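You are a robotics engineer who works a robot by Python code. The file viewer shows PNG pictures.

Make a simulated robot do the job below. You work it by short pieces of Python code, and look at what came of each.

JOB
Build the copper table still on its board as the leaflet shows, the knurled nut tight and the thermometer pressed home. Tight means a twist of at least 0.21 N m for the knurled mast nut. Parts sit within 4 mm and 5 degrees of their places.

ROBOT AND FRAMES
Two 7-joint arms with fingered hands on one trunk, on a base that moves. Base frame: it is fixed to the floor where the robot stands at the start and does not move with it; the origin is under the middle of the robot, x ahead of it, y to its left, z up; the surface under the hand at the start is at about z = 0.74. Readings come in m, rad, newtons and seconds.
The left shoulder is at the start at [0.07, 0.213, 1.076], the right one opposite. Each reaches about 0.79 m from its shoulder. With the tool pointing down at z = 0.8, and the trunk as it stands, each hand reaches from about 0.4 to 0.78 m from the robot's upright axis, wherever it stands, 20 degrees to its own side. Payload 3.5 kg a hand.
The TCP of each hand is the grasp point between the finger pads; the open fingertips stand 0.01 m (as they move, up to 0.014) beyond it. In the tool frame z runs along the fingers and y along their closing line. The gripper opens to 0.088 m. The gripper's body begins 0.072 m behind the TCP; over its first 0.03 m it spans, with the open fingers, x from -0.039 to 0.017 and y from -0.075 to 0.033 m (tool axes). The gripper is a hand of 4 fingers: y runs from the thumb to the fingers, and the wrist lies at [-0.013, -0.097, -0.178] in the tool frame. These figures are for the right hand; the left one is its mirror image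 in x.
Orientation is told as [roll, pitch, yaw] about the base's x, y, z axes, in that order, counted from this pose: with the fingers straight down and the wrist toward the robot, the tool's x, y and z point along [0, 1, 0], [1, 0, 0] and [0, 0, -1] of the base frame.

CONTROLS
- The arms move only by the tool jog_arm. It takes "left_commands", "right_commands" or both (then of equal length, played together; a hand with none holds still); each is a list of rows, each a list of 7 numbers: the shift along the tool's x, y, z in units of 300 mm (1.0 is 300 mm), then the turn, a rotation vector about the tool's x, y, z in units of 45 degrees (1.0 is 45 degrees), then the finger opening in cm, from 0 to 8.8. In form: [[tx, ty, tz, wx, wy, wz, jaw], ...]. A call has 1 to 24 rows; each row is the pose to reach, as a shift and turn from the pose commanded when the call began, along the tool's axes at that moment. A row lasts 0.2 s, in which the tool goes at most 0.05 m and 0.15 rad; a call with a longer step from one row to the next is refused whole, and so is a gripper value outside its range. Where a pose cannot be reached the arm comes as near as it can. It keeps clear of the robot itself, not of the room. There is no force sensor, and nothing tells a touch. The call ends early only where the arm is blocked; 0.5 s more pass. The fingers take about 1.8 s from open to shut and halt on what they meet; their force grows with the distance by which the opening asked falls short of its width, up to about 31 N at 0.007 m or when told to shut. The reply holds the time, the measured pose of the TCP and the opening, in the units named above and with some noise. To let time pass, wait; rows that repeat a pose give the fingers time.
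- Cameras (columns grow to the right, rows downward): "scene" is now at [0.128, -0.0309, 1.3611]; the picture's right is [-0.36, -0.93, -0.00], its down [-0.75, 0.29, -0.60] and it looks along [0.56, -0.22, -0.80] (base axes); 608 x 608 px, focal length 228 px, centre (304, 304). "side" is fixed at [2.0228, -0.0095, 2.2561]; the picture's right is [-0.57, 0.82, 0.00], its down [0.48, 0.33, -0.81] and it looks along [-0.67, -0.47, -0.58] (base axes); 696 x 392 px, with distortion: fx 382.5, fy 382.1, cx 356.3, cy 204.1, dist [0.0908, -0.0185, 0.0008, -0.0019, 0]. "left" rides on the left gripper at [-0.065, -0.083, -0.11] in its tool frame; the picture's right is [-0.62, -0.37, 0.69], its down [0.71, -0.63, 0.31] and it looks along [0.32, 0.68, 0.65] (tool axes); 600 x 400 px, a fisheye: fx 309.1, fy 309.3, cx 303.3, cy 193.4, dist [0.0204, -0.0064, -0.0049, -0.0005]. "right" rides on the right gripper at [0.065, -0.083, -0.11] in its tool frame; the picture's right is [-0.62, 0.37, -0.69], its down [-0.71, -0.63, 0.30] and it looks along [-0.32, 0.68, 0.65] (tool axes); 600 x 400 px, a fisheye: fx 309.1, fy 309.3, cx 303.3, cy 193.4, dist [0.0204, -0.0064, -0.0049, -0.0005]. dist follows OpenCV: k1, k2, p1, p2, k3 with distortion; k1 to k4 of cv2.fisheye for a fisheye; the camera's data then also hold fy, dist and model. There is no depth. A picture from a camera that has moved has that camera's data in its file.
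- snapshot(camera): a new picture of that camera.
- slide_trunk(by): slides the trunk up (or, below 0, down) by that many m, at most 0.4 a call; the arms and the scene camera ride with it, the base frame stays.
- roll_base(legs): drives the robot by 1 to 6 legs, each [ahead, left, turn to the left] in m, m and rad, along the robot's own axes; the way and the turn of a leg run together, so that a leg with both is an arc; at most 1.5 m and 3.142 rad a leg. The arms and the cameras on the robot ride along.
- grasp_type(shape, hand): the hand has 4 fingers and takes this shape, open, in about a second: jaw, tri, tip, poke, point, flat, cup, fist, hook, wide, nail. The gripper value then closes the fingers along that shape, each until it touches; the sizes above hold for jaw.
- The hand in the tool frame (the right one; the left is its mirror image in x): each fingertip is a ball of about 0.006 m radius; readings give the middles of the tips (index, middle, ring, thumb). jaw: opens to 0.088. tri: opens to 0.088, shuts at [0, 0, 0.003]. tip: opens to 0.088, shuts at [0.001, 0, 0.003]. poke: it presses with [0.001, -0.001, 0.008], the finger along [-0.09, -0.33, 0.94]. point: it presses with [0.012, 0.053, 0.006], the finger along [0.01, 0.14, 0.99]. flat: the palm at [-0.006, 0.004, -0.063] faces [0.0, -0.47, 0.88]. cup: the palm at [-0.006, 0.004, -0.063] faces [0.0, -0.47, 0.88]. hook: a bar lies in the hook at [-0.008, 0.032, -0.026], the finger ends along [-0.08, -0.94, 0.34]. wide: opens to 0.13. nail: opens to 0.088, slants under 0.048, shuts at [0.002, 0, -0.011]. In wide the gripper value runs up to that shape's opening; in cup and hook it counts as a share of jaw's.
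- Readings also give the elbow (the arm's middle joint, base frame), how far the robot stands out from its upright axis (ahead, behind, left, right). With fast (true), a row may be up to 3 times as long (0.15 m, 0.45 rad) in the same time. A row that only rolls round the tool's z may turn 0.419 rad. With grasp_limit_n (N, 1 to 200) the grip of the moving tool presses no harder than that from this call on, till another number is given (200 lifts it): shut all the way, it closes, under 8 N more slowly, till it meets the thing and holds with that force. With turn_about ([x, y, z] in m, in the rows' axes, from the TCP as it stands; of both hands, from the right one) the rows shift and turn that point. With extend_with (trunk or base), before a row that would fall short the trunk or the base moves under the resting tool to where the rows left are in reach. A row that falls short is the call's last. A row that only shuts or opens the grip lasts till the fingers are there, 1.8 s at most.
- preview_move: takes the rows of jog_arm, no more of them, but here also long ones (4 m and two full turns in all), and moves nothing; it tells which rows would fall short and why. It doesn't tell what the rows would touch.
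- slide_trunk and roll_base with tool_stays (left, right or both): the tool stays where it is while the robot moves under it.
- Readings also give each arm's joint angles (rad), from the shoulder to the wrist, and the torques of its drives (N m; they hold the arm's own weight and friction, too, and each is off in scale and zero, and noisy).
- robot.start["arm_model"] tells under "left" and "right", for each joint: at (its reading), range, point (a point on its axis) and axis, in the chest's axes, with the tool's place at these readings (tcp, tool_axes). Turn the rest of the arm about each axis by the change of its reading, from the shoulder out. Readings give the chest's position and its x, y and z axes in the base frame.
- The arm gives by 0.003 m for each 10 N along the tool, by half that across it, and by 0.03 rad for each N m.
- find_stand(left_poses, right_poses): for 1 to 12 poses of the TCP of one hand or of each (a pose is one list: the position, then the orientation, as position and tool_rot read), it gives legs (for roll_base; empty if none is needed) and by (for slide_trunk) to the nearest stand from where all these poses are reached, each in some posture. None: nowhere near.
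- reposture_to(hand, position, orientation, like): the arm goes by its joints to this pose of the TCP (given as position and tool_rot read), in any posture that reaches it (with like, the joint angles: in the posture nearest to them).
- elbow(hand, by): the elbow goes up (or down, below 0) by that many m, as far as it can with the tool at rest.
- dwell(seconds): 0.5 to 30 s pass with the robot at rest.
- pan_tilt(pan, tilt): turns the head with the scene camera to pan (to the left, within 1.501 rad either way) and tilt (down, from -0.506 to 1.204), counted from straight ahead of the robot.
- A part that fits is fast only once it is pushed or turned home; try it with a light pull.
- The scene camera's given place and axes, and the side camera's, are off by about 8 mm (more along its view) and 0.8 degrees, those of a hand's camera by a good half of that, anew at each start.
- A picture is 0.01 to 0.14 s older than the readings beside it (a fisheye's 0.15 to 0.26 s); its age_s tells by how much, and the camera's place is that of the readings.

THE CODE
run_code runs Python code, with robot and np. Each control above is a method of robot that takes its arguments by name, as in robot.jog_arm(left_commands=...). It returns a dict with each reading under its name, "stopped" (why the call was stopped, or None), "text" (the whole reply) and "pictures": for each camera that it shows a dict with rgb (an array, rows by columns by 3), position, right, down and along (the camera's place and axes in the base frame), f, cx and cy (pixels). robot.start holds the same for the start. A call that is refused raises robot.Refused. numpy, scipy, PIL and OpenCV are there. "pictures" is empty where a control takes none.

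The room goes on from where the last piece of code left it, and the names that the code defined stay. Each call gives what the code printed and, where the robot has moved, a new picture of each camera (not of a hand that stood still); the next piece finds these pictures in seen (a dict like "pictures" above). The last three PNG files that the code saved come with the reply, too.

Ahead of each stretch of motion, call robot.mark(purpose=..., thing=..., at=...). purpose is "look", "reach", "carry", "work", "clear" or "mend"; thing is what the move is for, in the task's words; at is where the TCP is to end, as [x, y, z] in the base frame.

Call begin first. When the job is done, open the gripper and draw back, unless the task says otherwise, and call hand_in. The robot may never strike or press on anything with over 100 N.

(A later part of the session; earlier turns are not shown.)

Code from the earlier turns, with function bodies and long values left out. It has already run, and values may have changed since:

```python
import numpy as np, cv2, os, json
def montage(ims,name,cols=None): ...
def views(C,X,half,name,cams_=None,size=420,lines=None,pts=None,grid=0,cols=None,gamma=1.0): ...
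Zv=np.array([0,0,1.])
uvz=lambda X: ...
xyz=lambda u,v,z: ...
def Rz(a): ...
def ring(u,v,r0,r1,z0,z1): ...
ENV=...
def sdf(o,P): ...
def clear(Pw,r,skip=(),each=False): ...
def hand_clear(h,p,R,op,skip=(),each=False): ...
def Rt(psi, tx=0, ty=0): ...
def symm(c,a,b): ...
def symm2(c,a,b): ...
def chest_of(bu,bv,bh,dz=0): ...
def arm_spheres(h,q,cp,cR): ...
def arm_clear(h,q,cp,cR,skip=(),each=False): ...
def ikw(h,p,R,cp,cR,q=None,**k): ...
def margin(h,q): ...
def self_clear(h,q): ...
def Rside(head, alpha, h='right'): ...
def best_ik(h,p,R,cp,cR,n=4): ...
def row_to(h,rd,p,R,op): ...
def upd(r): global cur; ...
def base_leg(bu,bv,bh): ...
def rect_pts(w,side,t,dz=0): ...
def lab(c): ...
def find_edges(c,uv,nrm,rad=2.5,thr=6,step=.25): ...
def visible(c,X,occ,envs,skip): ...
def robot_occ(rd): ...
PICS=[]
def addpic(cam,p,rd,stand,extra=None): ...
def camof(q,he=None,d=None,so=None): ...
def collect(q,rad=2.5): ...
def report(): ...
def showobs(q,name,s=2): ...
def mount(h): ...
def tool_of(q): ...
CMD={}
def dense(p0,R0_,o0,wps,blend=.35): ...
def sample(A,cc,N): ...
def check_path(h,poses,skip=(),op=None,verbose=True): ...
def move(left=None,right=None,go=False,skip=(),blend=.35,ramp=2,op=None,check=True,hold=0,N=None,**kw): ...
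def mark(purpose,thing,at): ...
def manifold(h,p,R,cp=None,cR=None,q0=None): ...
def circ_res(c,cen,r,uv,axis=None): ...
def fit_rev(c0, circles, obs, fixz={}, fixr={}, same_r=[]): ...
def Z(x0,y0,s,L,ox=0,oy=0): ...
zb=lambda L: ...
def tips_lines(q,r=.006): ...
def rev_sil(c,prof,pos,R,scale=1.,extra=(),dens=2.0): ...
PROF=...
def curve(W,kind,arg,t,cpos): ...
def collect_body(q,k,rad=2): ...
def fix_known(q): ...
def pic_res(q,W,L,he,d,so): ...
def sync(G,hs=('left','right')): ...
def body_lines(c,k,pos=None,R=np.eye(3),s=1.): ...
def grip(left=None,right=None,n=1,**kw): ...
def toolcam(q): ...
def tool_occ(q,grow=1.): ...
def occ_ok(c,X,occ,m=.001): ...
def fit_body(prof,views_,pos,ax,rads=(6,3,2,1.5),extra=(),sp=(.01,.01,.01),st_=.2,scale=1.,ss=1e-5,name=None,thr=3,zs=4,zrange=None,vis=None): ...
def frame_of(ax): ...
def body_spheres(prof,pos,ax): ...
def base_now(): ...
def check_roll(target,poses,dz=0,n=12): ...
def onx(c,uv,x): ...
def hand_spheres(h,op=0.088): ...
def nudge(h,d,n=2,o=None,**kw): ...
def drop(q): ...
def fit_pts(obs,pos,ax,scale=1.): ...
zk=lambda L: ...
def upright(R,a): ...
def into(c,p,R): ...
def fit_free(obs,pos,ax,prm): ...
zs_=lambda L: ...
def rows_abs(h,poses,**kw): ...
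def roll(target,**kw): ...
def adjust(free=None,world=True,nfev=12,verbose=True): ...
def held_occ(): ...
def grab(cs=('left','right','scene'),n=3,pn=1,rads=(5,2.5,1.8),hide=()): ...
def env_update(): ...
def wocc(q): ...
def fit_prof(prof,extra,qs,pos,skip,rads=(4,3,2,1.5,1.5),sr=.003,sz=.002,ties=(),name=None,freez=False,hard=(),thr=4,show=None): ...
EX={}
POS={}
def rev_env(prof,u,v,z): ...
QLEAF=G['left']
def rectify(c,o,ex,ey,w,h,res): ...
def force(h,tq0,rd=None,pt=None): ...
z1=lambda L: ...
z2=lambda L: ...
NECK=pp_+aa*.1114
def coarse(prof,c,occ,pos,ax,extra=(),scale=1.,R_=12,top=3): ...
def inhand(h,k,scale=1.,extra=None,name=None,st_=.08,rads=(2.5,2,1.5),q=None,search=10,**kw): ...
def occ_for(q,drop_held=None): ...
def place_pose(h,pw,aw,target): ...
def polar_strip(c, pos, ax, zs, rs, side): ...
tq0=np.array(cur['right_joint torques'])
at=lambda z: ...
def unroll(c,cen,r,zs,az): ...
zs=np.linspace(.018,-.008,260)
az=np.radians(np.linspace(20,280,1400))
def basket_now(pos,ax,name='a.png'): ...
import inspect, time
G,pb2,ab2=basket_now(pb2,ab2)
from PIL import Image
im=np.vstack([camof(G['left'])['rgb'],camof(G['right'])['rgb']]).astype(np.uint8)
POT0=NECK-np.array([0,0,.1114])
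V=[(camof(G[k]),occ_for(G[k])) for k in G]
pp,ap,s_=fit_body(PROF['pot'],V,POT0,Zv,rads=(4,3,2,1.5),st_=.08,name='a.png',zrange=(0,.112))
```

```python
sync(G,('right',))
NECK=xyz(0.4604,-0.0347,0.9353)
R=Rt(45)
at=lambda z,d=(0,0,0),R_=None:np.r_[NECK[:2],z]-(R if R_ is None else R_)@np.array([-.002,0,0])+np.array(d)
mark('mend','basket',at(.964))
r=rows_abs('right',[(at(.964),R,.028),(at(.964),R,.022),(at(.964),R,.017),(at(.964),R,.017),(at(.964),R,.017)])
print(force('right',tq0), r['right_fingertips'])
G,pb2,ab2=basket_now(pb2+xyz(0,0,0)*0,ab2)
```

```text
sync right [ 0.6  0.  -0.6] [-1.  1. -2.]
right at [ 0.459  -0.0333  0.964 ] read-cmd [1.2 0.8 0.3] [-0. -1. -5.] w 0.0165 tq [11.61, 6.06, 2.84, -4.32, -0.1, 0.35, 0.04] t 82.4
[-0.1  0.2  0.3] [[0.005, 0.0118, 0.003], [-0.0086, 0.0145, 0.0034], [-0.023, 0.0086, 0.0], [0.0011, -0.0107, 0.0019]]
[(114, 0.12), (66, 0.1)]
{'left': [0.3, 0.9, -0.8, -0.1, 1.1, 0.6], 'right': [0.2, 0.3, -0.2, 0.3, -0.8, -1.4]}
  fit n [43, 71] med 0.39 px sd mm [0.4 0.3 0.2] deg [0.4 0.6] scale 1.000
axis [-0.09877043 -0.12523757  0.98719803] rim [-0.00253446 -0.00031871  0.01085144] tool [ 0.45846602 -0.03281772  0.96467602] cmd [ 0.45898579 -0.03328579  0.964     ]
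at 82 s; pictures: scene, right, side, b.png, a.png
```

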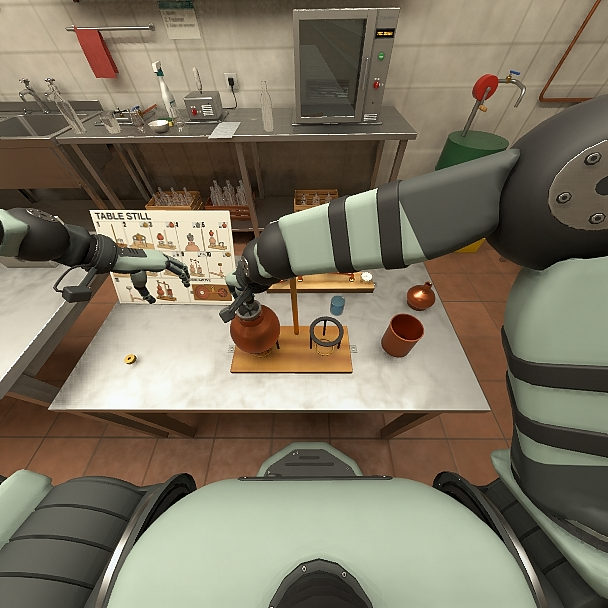

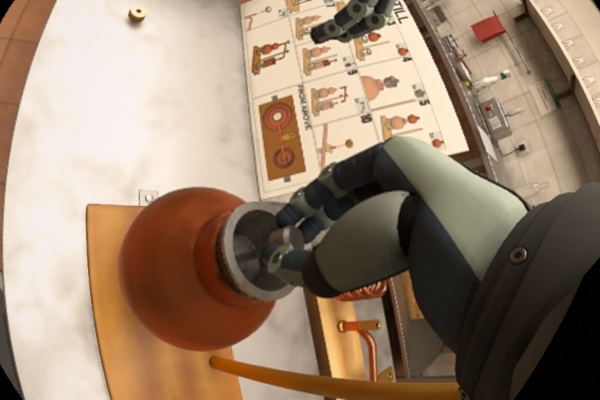

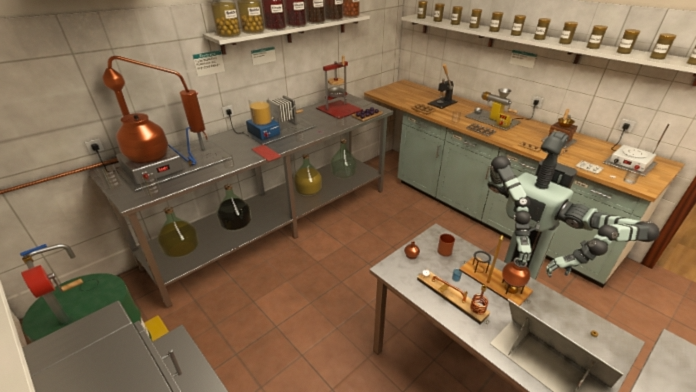

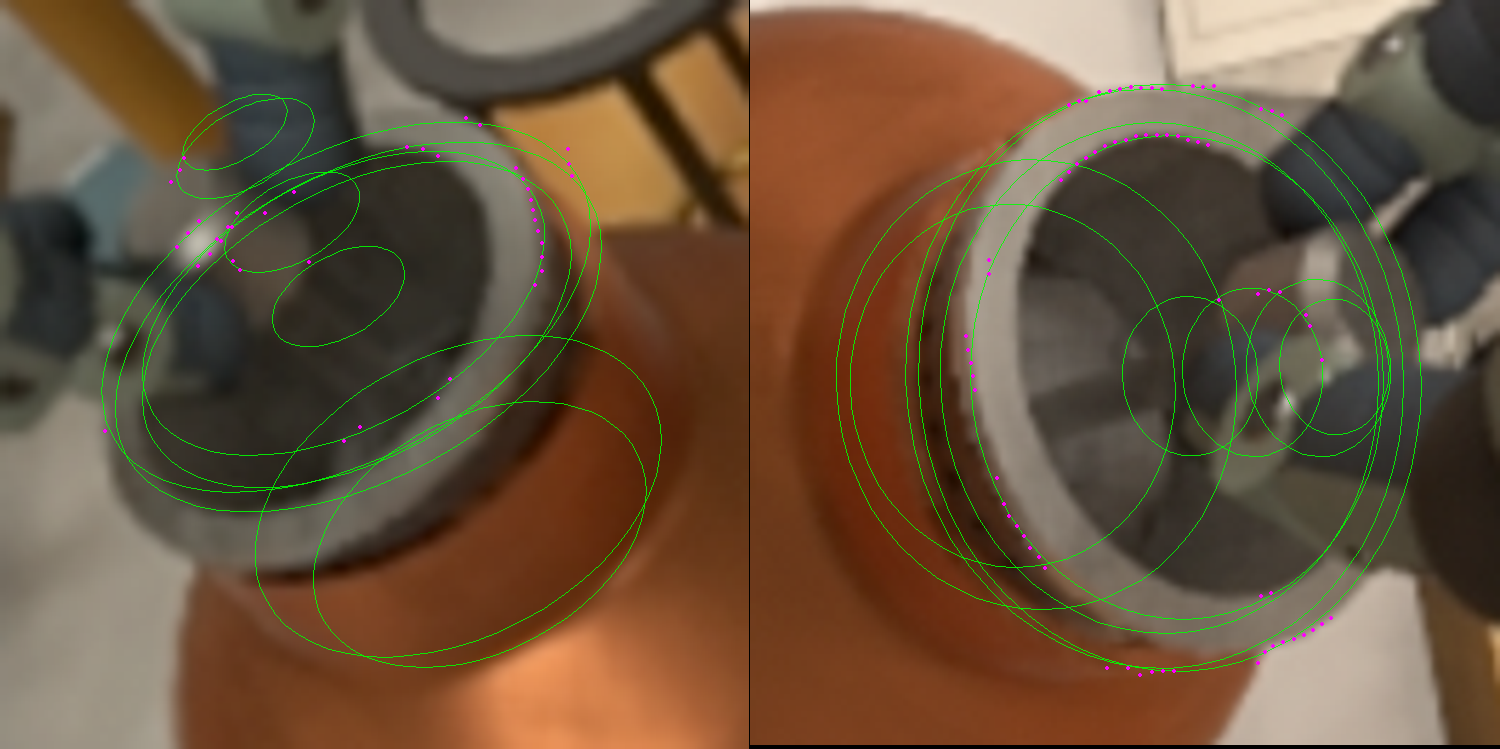

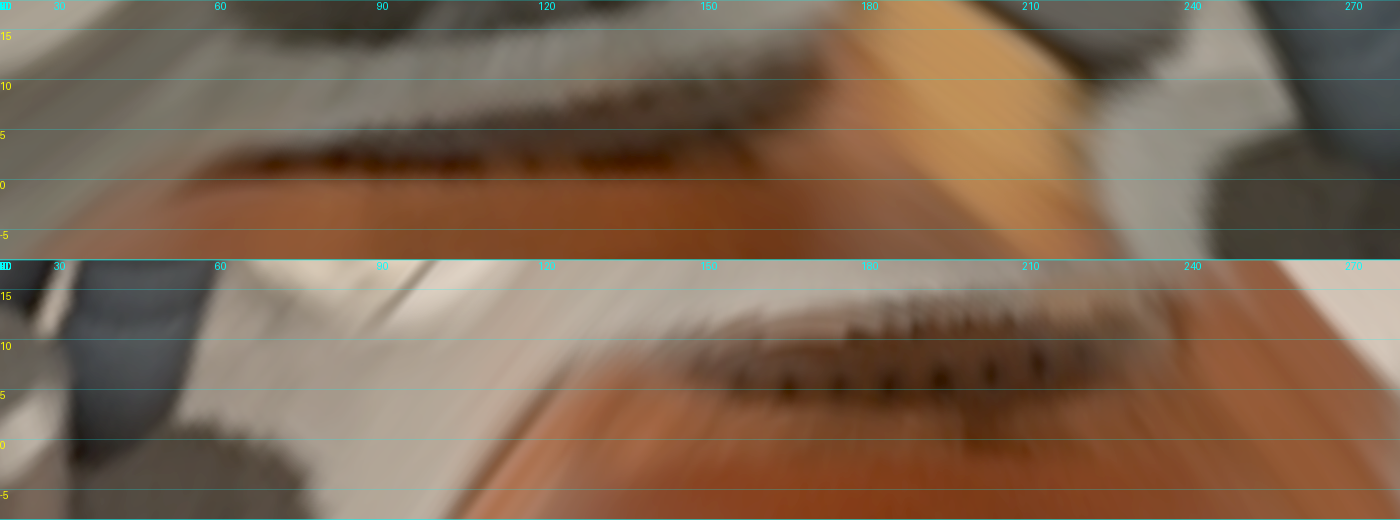

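```python
pbA=NECK+xyz(-.0019,-.0018,.0099)-xyz(0,0,0); abA=xyz(-0.0936,-0.0798,0.9924); pbA=pbA-abA*.0375
V=[(camof(G[k]),occ_for(G[k])) for k in G]
a0=xyz(.09,.09,.99); a0/=np.linalg.norm(a0); p0=NECK+xyz(.002,.002,.01)-a0*.0375
pb2,ab2,s_=fit_body(PROF['basket'],V,p0,a0,extra=EX['basket'],rads=(4,3,2,1.5,1.2),st_=.08,name='b.png',zrange=(.036,.07)); print('axis',uvz(ab2),'rim',uvz(pb2+ab2*.0375-NECK))
for z in(0,.007,.015,.025,.0375): print(z,np.round(uvz(pbA+abA*z-NECK)*1000,1),np.round(uvz(pb2+ab2*z-NECK)*1000,1))
```

```text
fit n [93, 116] med 0.21 px sd mm [0.2 0.2 0.1] deg [0.3 0.3] scale 1.000
axis [0.06561864 0.04786239 0.99669624] rim [0.00135573 0.0011966  0.00967203]
0 [  1.6   1.2 -27.3] [ -1.1  -0.6 -27.7]
0.007 [  1.    0.6 -20.4] [ -0.6  -0.3 -20.7]
0.015 [  0.2  -0.  -12.4] [ -0.1   0.1 -12.8]
0.025 [-0.7 -0.8 -2.5] [ 0.5  0.6 -2.8]
0.0375 [-1.9 -1.8  9.9] [1.4 1.2 9.7]
at 82 s; pictures: b.png
```

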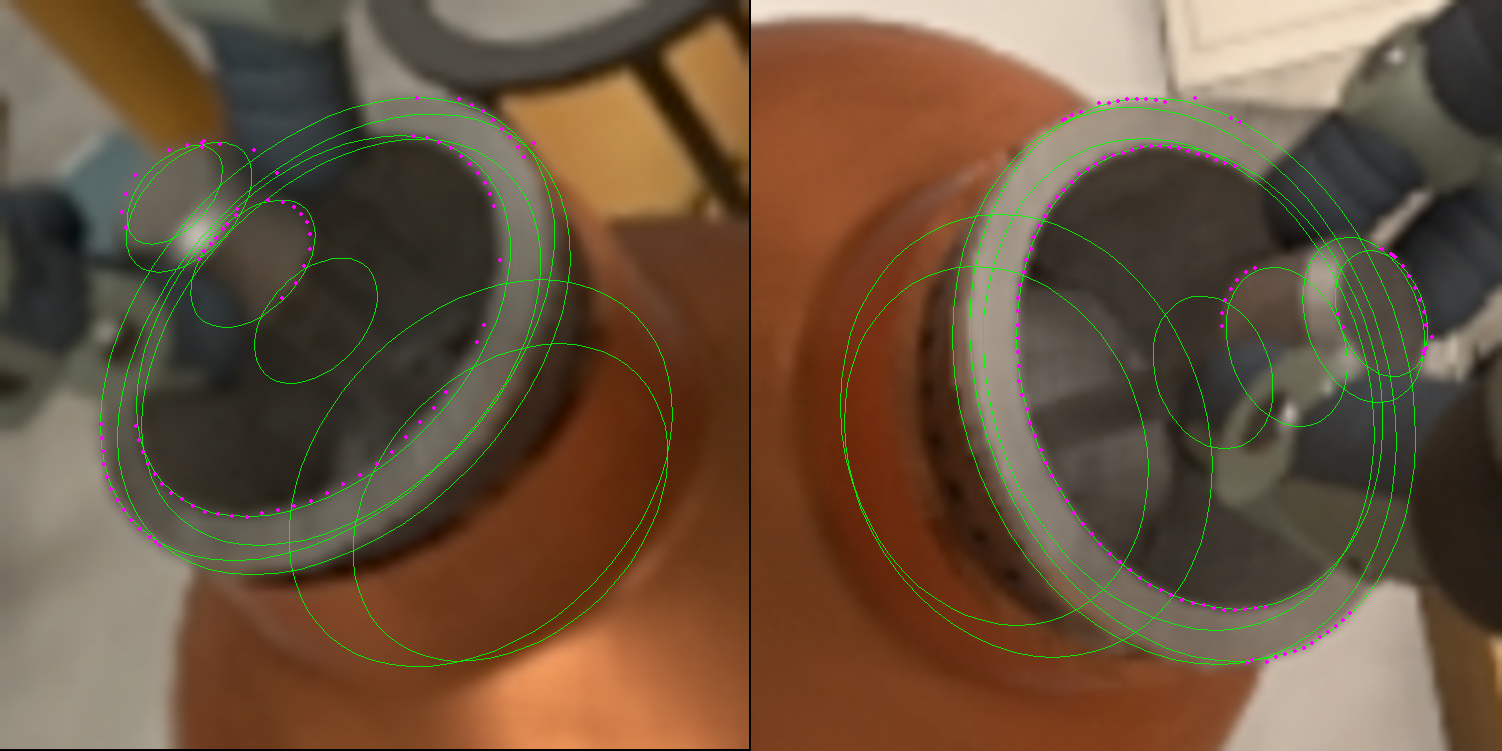

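```python
ims=[]
for i in(33,34,36,39,42,43):
    ims+=views([camof(PICS[i])],NECK if i>33 else NECK,.04,None,size=480,gamma=.6)
montage(ims,'a.png',3)
print(POS)
B0=POS['basket']+np.array([0,0,.025])
ims=[]
for i in(2,6,8,11,15,19,21,23,25,38,40):
    ims+=views([camof(PICS[i])],B0,.045,None,size=380,gamma=.7)
montage(ims,'b.png',4)
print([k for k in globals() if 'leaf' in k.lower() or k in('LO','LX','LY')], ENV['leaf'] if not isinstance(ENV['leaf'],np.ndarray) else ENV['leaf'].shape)
```

```text
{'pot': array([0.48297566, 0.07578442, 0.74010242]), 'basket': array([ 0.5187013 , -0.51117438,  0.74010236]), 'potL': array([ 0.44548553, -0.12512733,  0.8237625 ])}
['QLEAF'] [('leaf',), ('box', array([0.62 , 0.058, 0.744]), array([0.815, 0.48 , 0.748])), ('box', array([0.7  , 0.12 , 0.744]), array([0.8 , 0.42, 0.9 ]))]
at 82 s; pictures: a.png, b.png
```

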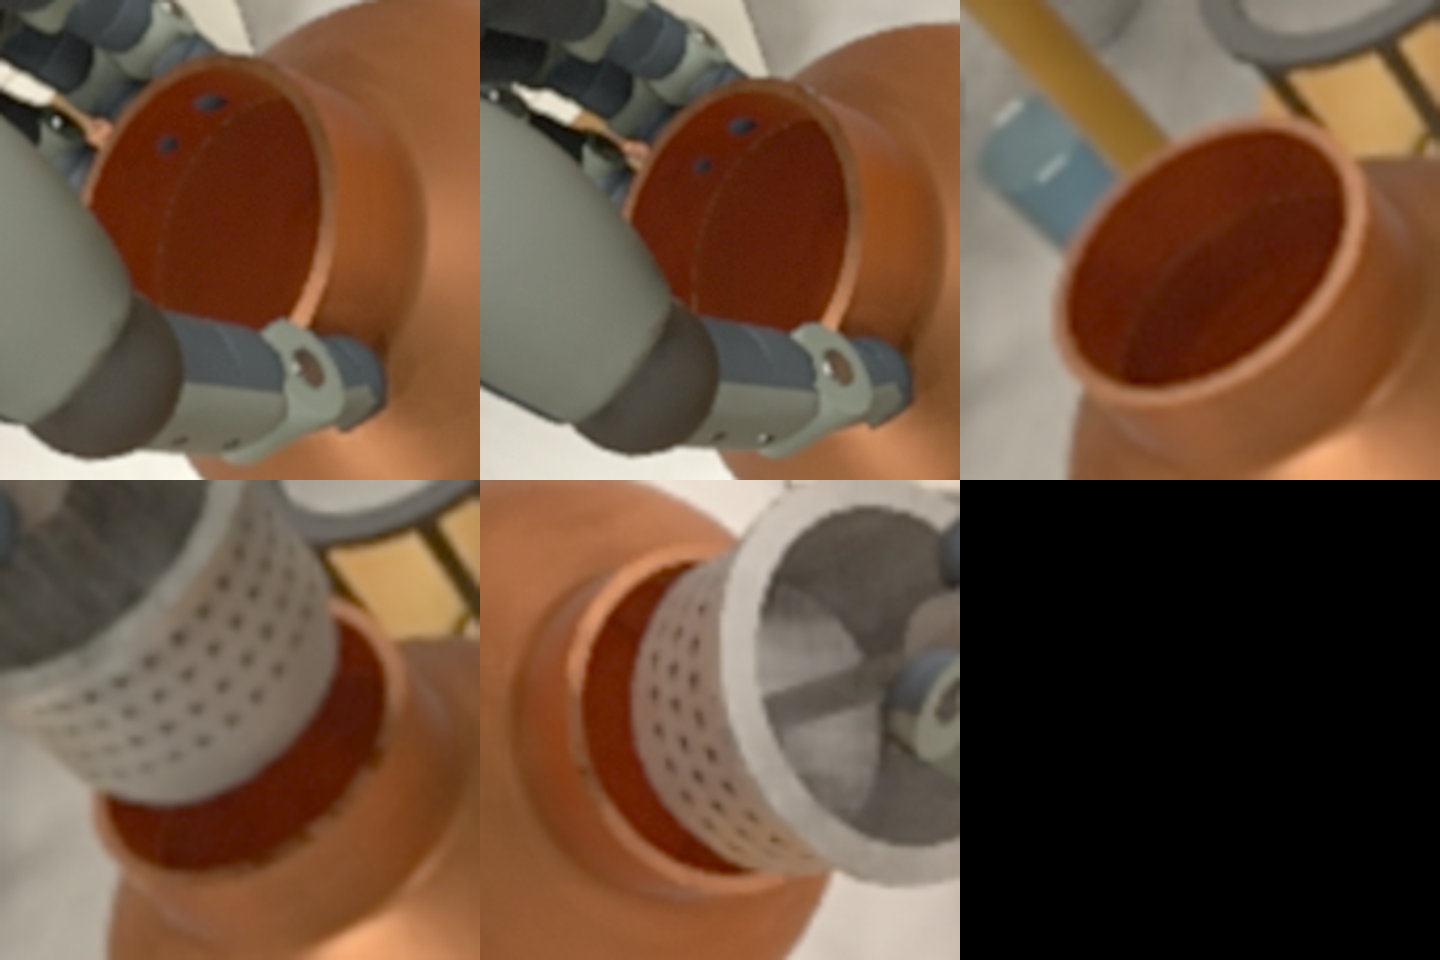

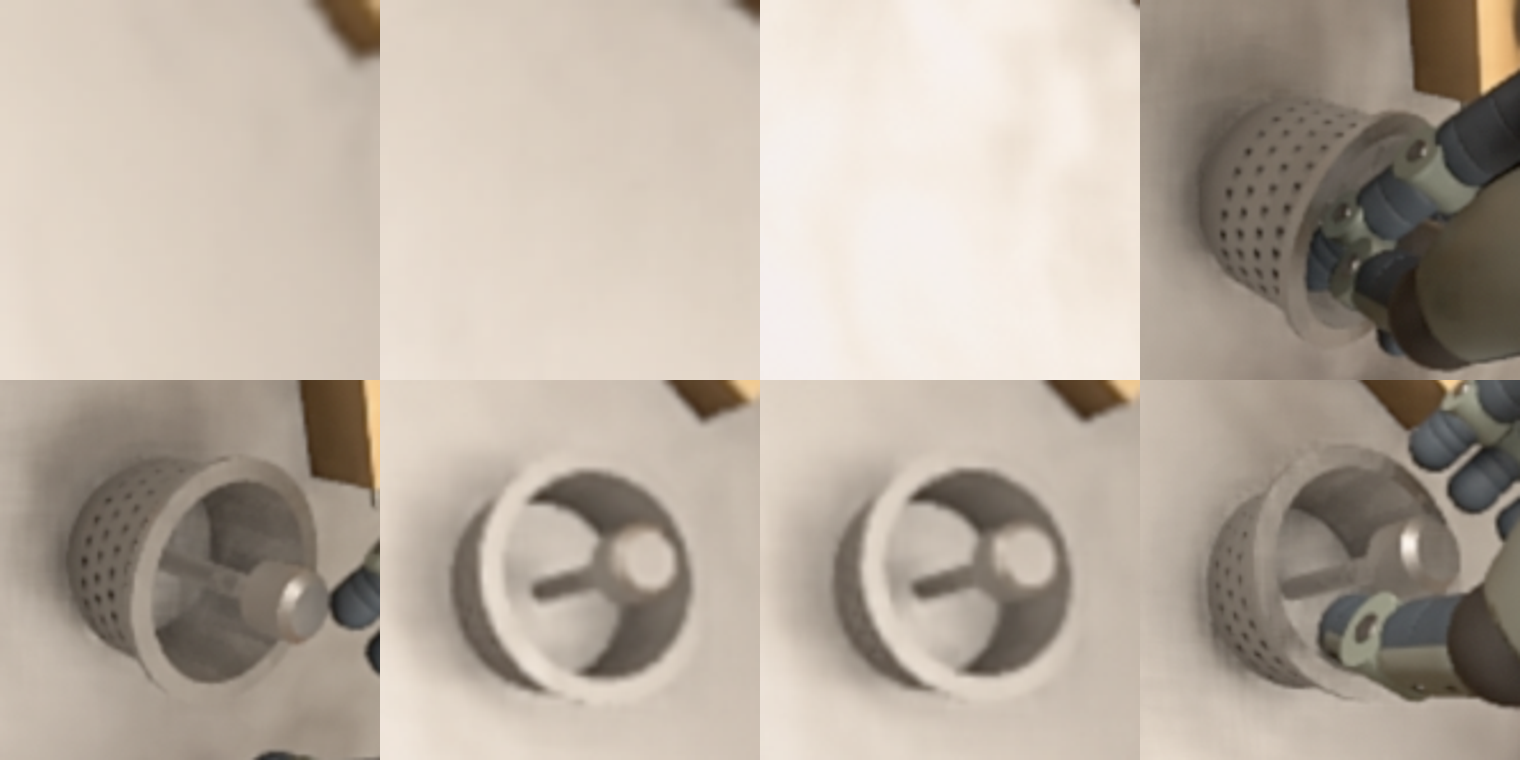

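```python
N0=POS['pot']+np.array([0,0,.105]); ims=[]
for i in(0,1,3,24,26,33):
    ims+=views([camof(PICS[i])],N0,.045,None,size=480,gamma=.5)
montage(ims,'a.png',3)
print(type(QLEAF), QLEAF.keys() if isinstance(QLEAF,dict) else len(QLEAF))
def leafimg(c,res=.0003):
    o=xyz(.774,.48,1.006); ey=xyz(.6245-.774,0,.747-1.006); L=np.linalg.norm(ey); return rectify(c,o,xyz(0,-1,0),ey/L,.423,L,res)
for q in ([QLEAF] if isinstance(QLEAF,dict) and 'raw' in QLEAF else []):
    leafimg(camof(q)).save('b.png')
```

```text
<class 'dict'> dict_keys(['cam', 'raw', 'd', 'stand', 'occ', 'env', 'rd', 'obs', 'pts', 'pn', 'hide'])
at 82 s; pictures: a.png, b.png
```

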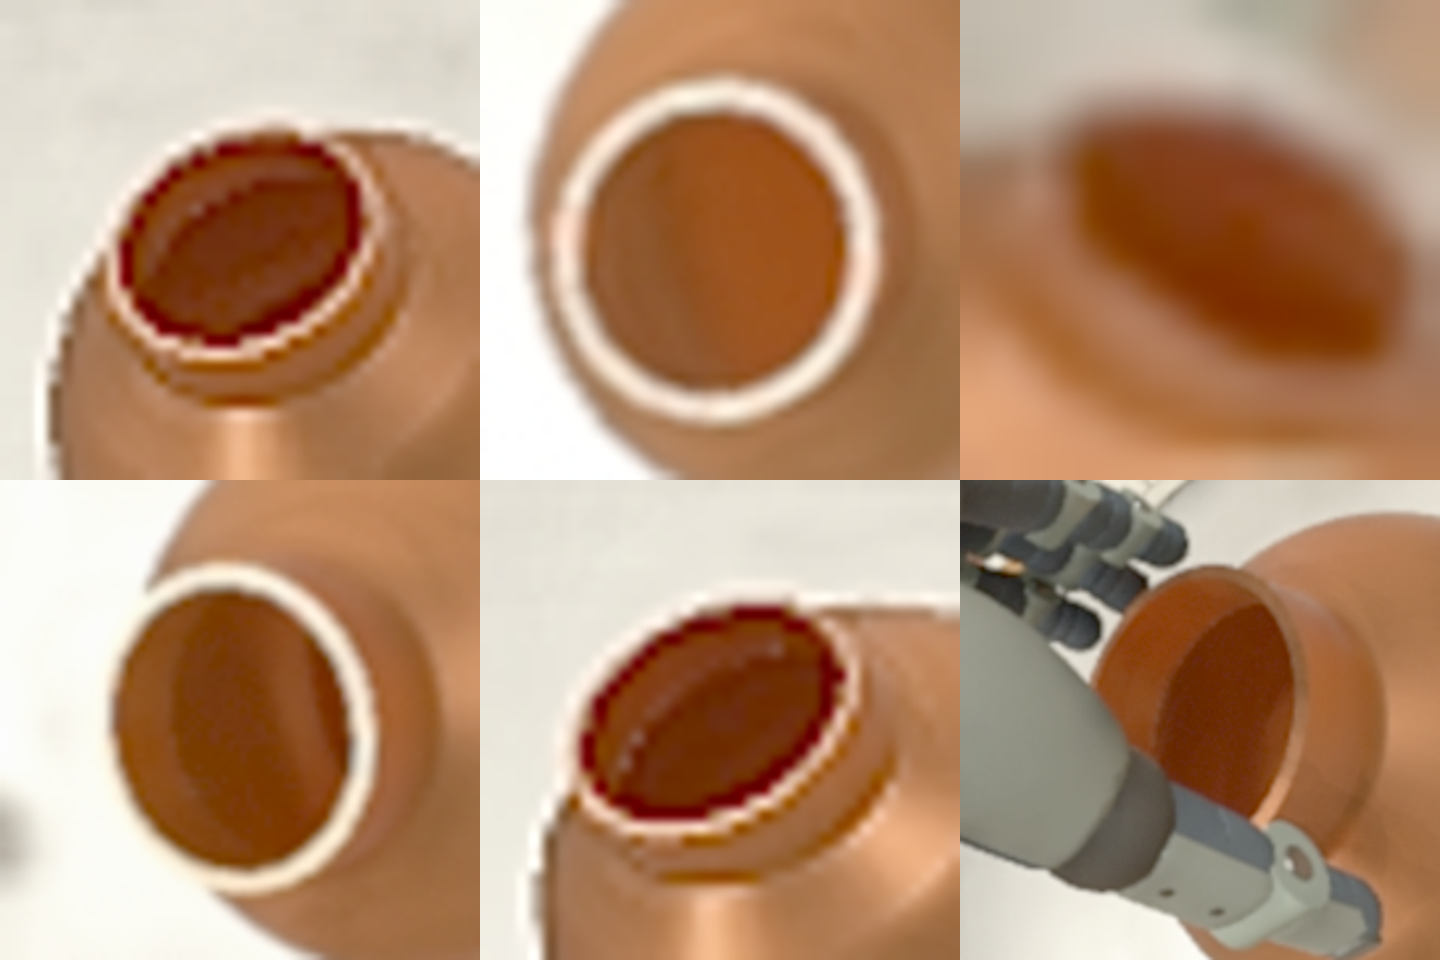

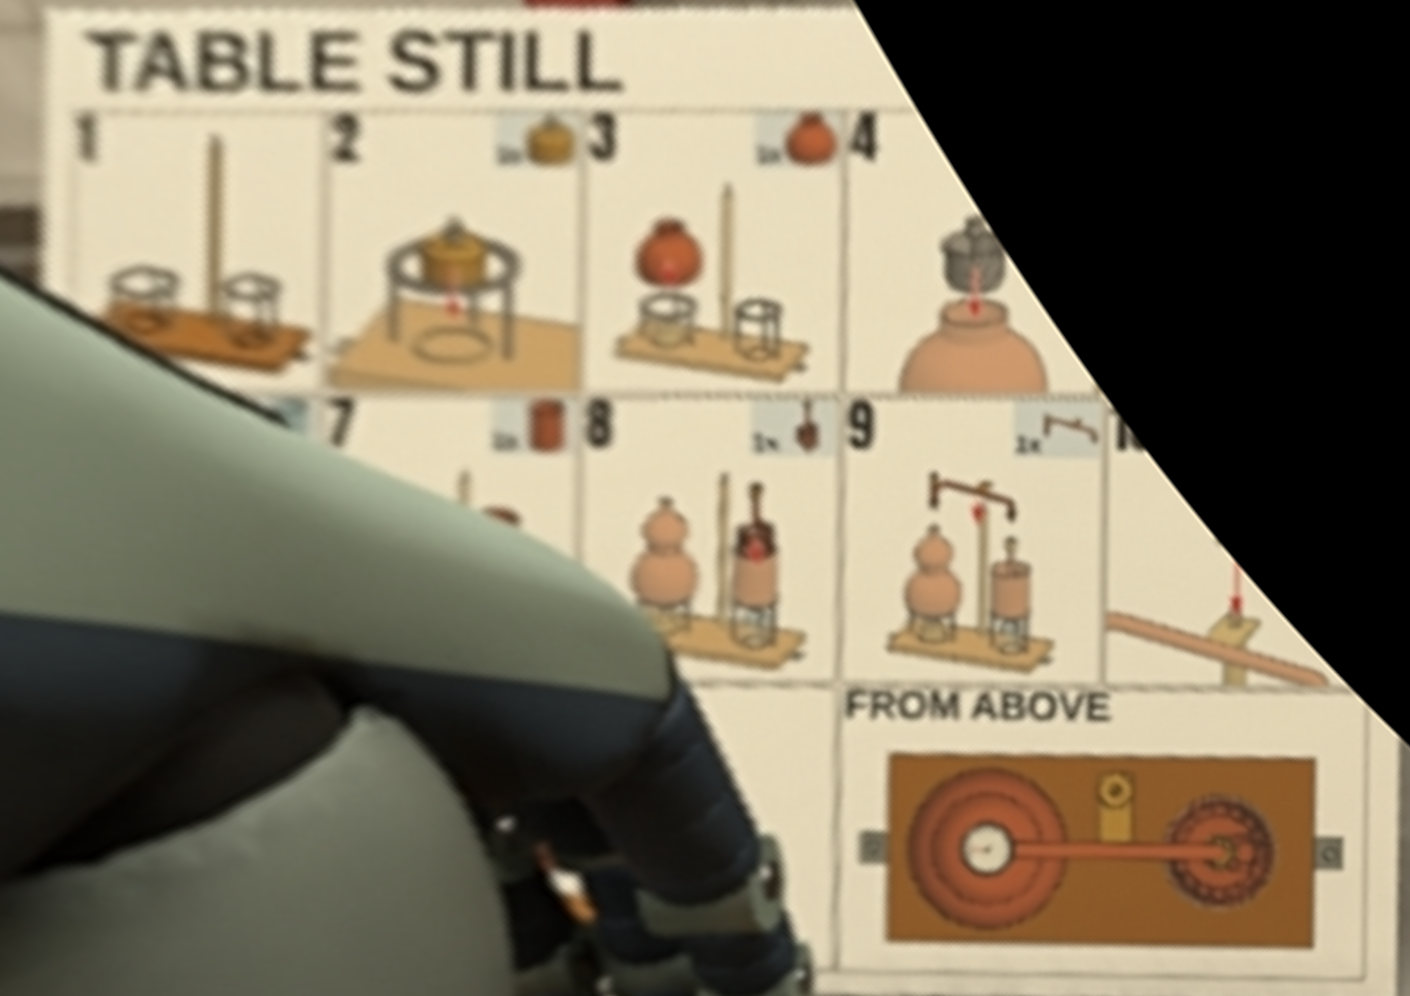

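```python
def leafcrop(c,x0,y0,w,h,res=.00012):
    ey=xyz(.6245-.774,0,.747-1.006); L=np.linalg.norm(ey); ey/=L; o=xyz(.774,.48,1.006)+xyz(0,-1,0)*x0+ey*y0
    return np.array(rectify(c,o,xyz(0,-1,0),ey,w,h,res)).astype(np.float32)
idx=[i for i,q in enumerate(PICS) if q['cam']=='right' and i>=43]; print(idx)
A=[leafcrop(camof(PICS[i]),.25,.03,.17,.095) for i in idx]
ref=cv2.cvtColor(A[-2],cv2.COLOR_RGB2GRAY); acc=[]
for a in A:
    W=np.eye(2,3,dtype=np.float32)
    try:
        cc,W=cv2.findTransformECC(ref,cv2.cvtColor(a,cv2.COLOR_RGB2GRAY),W,cv2.MOTION_AFFINE,(3,100,1e-6),None,9); print(round(cc,3),end=' ')
        if cc>.9: acc.append(cv2.warpAffine(a,W,a.shape[1::-1],flags=cv2.INTER_LINEAR+cv2.WARP_INVERSE_MAP,borderMode=cv2.BORDER_REPLICATE))
    except Exception as e: print('x',end=' ')
m=np.mean(acc,0); m=m+1.2*(m-cv2.GaussianBlur(m,(0,0),8))
Image.fromarray(np.clip(m,0,255).astype(np.uint8)).save('a.png')
```

```text
[43, 46, 49, 52, 54, 56, 58, 60]
0.816 0.933 0.95 0.984 0.974 1.0 1.0 0.988
at 82 s; pictures: a.png
```

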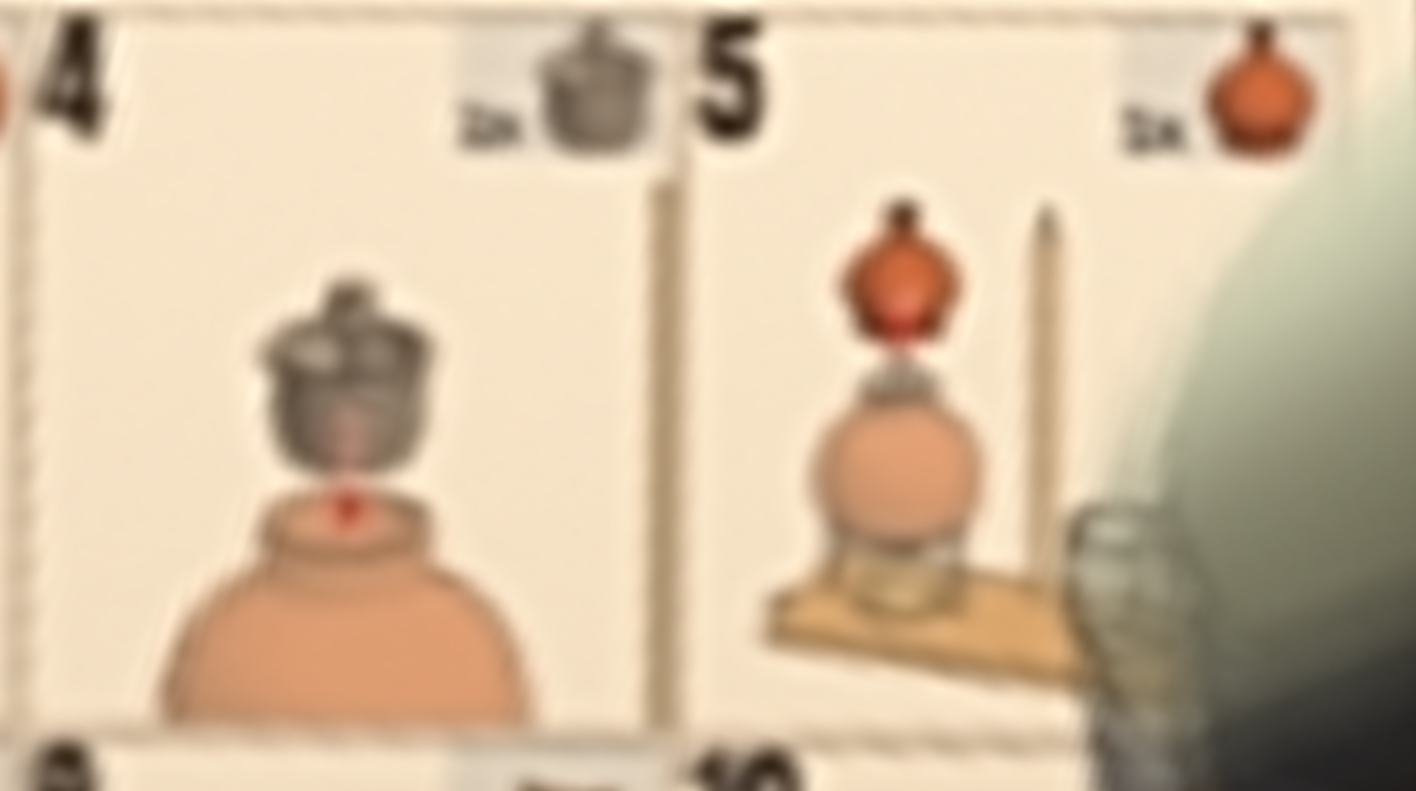

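```python
r=grip(right=0.0,grasp_limit_n=9)
print(force('right',tq0))
r=rows_abs('right',[(at(.9655),R,0),(at(.967),R,0),(at(.967),R,0),(at(.967),R,0)]); print(force('right',tq0), r['right_fingertips'])
def both_now(p0,a0,name='b.png'):
    G=grab(('left','right')); V=[(camof(G[k]),occ_for(G[k])) for k in G]
    p0=coarse(PROF['basket'],V[0][0],V[0][1],p0,a0,EX['basket'],1.,8) if False else p0
    pb,ab,s_=fit_body(PROF['basket'],V,p0,a0,extra=EX['basket'],rads=(5,4,3,2,1.5,1.2),st_=.08,name=name,zrange=(.036,.07)); print('basket axis',uvz(ab),'rim',uvz(pb+ab*.0375-NECK),'tool',uvz(tool_of(G['right'])[0]),'cmd',uvz(CMD['right'][0]))
    pp,ap,s_=fit_body(PROF['pot'],V,NECK-Zv*.1114,Zv,rads=(4,3,2,1.5),st_=.08,zrange=(0,.105)); print('pot',uvz(pp),uvz(ap))
    montage([unroll(camof(G[k]),NECK,.0288,zs,az) for k in('left','right')],'a.png',1)
    return G,pb,ab
G,pb2,ab2=both_now(NECK+Zv*(.013-.0375),Zv)
```

```text
right w 0.0146 [[0.0052, 0.0112, 0.0028], [-0.0091, 0.0132, 0.0026], [-0.0231, 0.0075, -0.0004], [0.001, -0.0104, 0.0018]] [1.4 0.7 0.3] t 83.0
[]
[-0.4 -0.3  1.1]
right at [ 0.459  -0.0333  0.967 ] read-cmd [1.5 0.6 0. ] [-1.  0. -5.] w 0.0093 tq [12.19, 5.72, 3.39, -4.45, -0.32, 0.44, 0.09] t 83.9
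[ 0.4 -0.6 -0.3] [[0.0055, 0.0105, 0.0039], [-0.0094, 0.0114, 0.0048], [-0.0233, 0.0058, 0.0], [0.0007, -0.0103, 0.0016]]
[(121, 0.13), (67, 0.09)]
{'left': [0.4, 0.8, -0.7, -0.2, 1.1, 0.5], 'right': [-0.2, 0.8, -0.3, 0.1, -1.1, -1.5]}
  fit n [93, 111] med 0.16 px sd mm [0.2 0.2 0.1] deg [0.2 0.2] scale 1.000
basket axis [0.0764225  0.02542023 0.99675143] rim [0.0019823  0.00033782 0.01163362] tool [ 0.45895267 -0.03367468  0.96752854] cmd [ 0.45898579 -0.03328579  0.967     ]
  fit n [189, 212] med 0.26 px sd mm [0.3 0.2 0.1] deg [0.4 0.4] scale 1.000
pot [ 0.45922779 -0.03495834  0.82396855] [0.03024574 0.00478558 0.99953104]
at 84 s; pictures: scene, right, side, b.png, a.png
```

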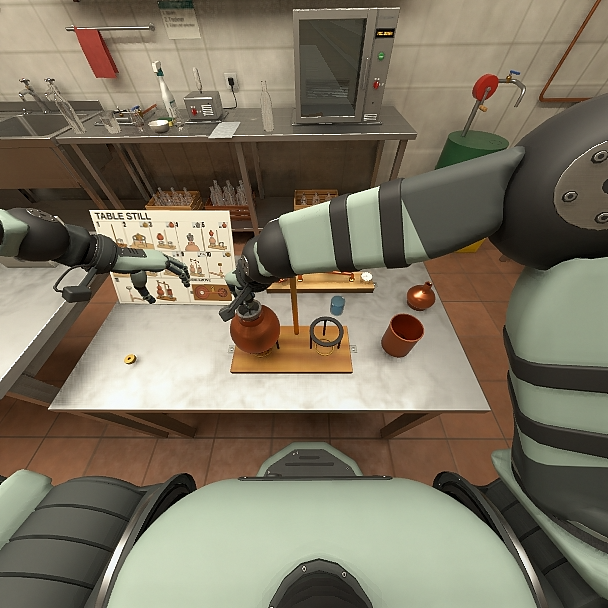

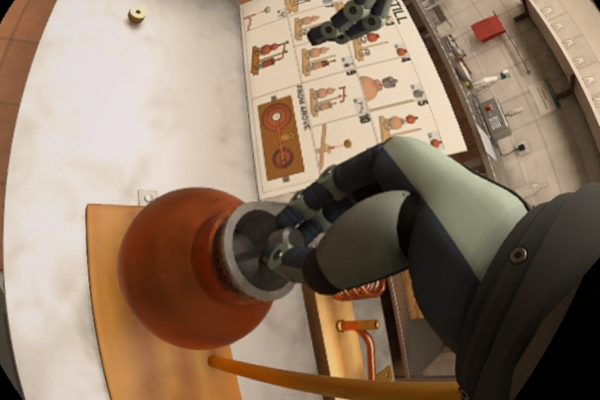

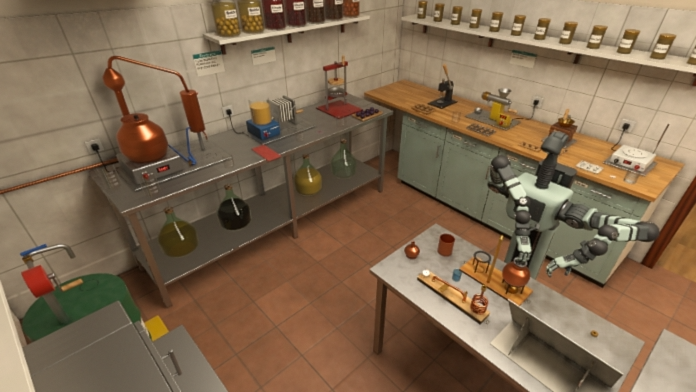

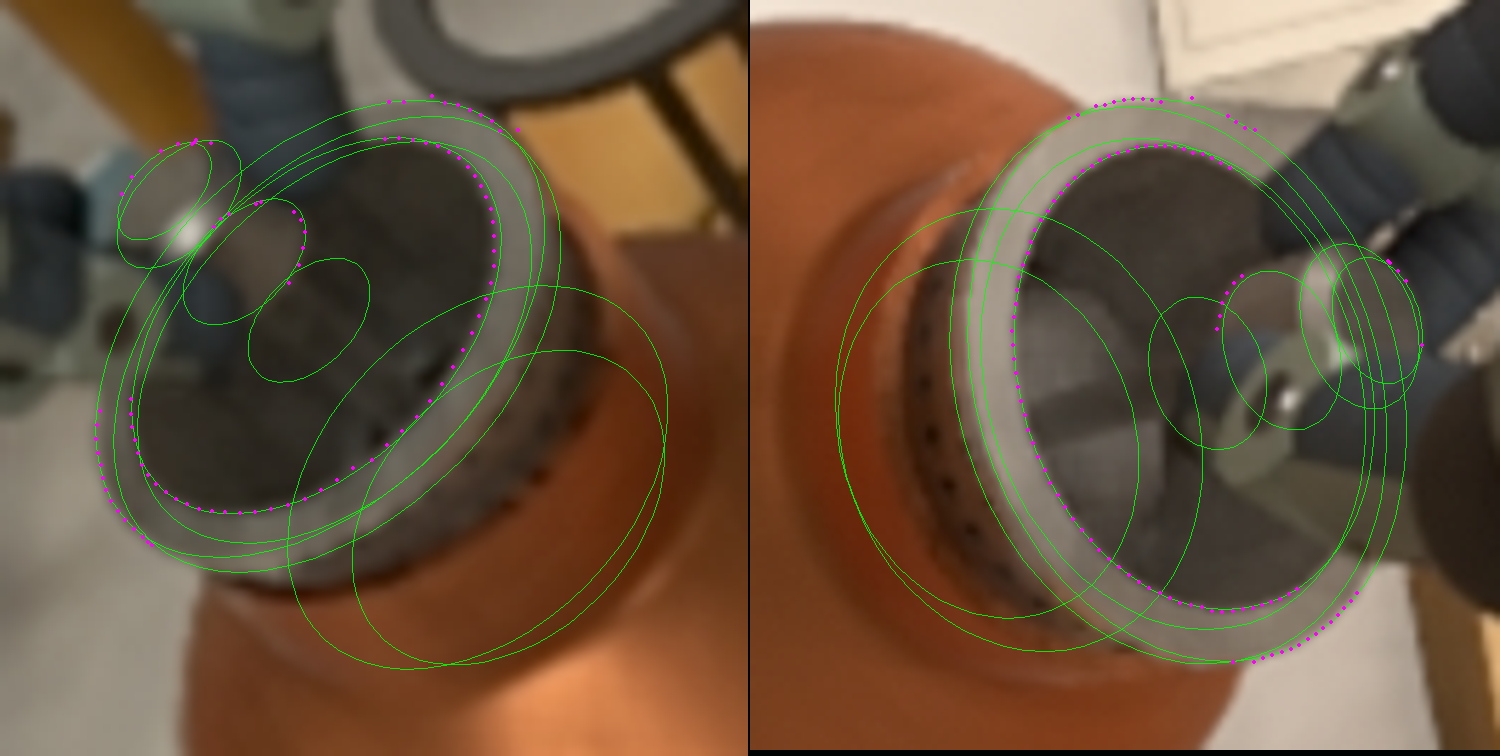

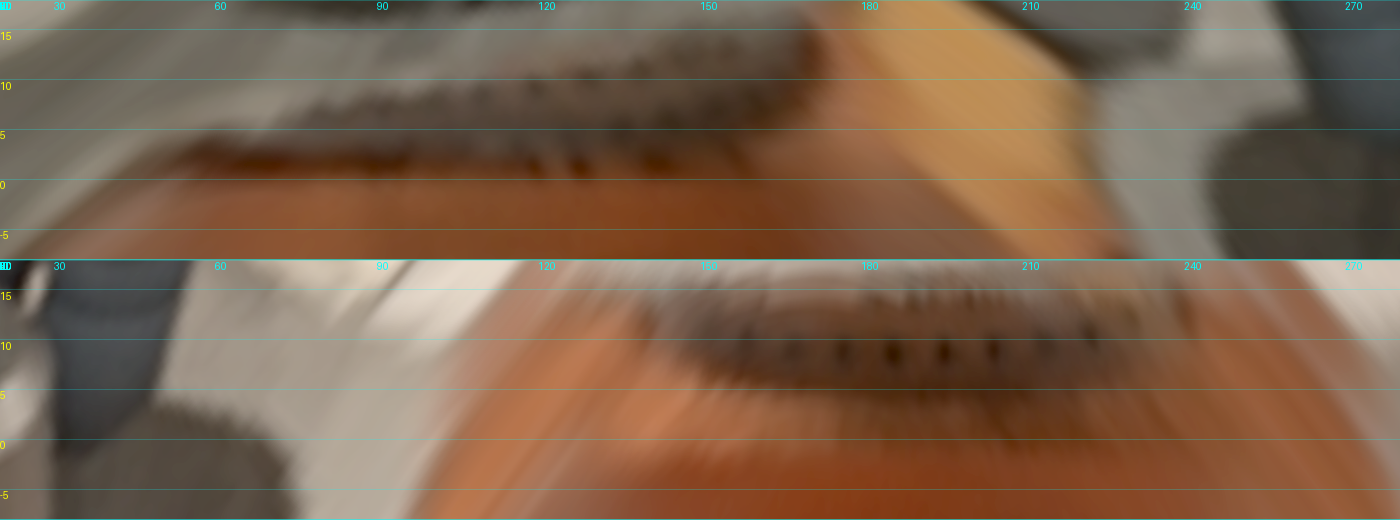

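```python
sync(G,('right',))
p0,R0_=CMD['right']; pin=R0_.T@(pb2-p0); ain=R0_.T@ab2; print(pin,ain, 'knob in hand',pin+ain*.0535)
Ru=upright(R0_,ain)
def Tb(h,tw,d=(0,0,0)):
    Rr=Rz(np.radians(tw))@Ru; return (NECK+Zv*(h-.0375)+np.array(d)-Rr@pin,Rr,0)
P=[Tb(.0125,0),Tb(.0125,-6),Tb(.012,-13),Tb(.010,-13),Tb(.008,-13),Tb(.007,-13),Tb(.007,-13),Tb(.007,-13)]
check_path('right',P,('pot','basket'),None)
mark('mend','basket',Tb(.003,-13)[0])
r=rows_abs('right',P); print(force('right',tq0), r['right_fingertips'])
G,pb2,ab2=both_now(NECK+Zv*(.008-.0375),Zv)
```

```text
sync right [-0.  -0.4  0.5] [-1.  1. -3.]
[-0.00155534 -0.00066167  0.05797442] [-0.03595861  0.07047327 -0.99686533] knob in hand [-0.00347912  0.00310865  0.00464212]
right 8 rows; hand (0.061, 'mast', 0) arm (0.101, 'mast', 0) held (9.0,) ikerr 0.0000 margin 0.26 [ 2.39 -0.12  1.19  1.8   0.84  0.04 -0.11]
right at [ 0.4556 -0.0334  0.9626] read-cmd [0.7 1.3 0.8] [0. 2. 2.] w 0.0109 tq [9.81, 6.65, 1.75, -3.97, 0.36, 0.17, -0.01] t 86.0
[-1.8  1.3  2.7] [[0.0051, 0.009, 0.0031], [-0.0087, 0.014, 0.003], [-0.0233, 0.0058, 0.0], [0.0003, -0.0094, 0.0021]]
[(109, 0.14), (56, 0.1)]
{'left': [-0.3, 0.0, -0.3, 0.1, 0.2, 0.8], 'right': [-0.1, 0.1, -0.4, -0.4, -0.3, -0.1]}
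  fit n [94, 108] med 0.17 px sd mm [0.2 0.2 0.1] deg [0.3 0.2] scale 1.000
basket axis [-0.0017945  -0.0039384   0.99999063] rim [ 0.00018671 -0.00026794  0.00877682] tool [ 0.45522123 -0.0331901   0.96297745] cmd [ 0.4555714  -0.03341375  0.96258339]
  fit n [185, 230] med 0.22 px sd mm [0.2 0.2 0.1] deg [0.3 0.4] scale 1.000
pot [ 0.46160909 -0.03557089  0.82365494] [-0.02497976  0.01623478  0.99955612]
at 86 s; pictures: scene, right, side, b.png, a.png
```

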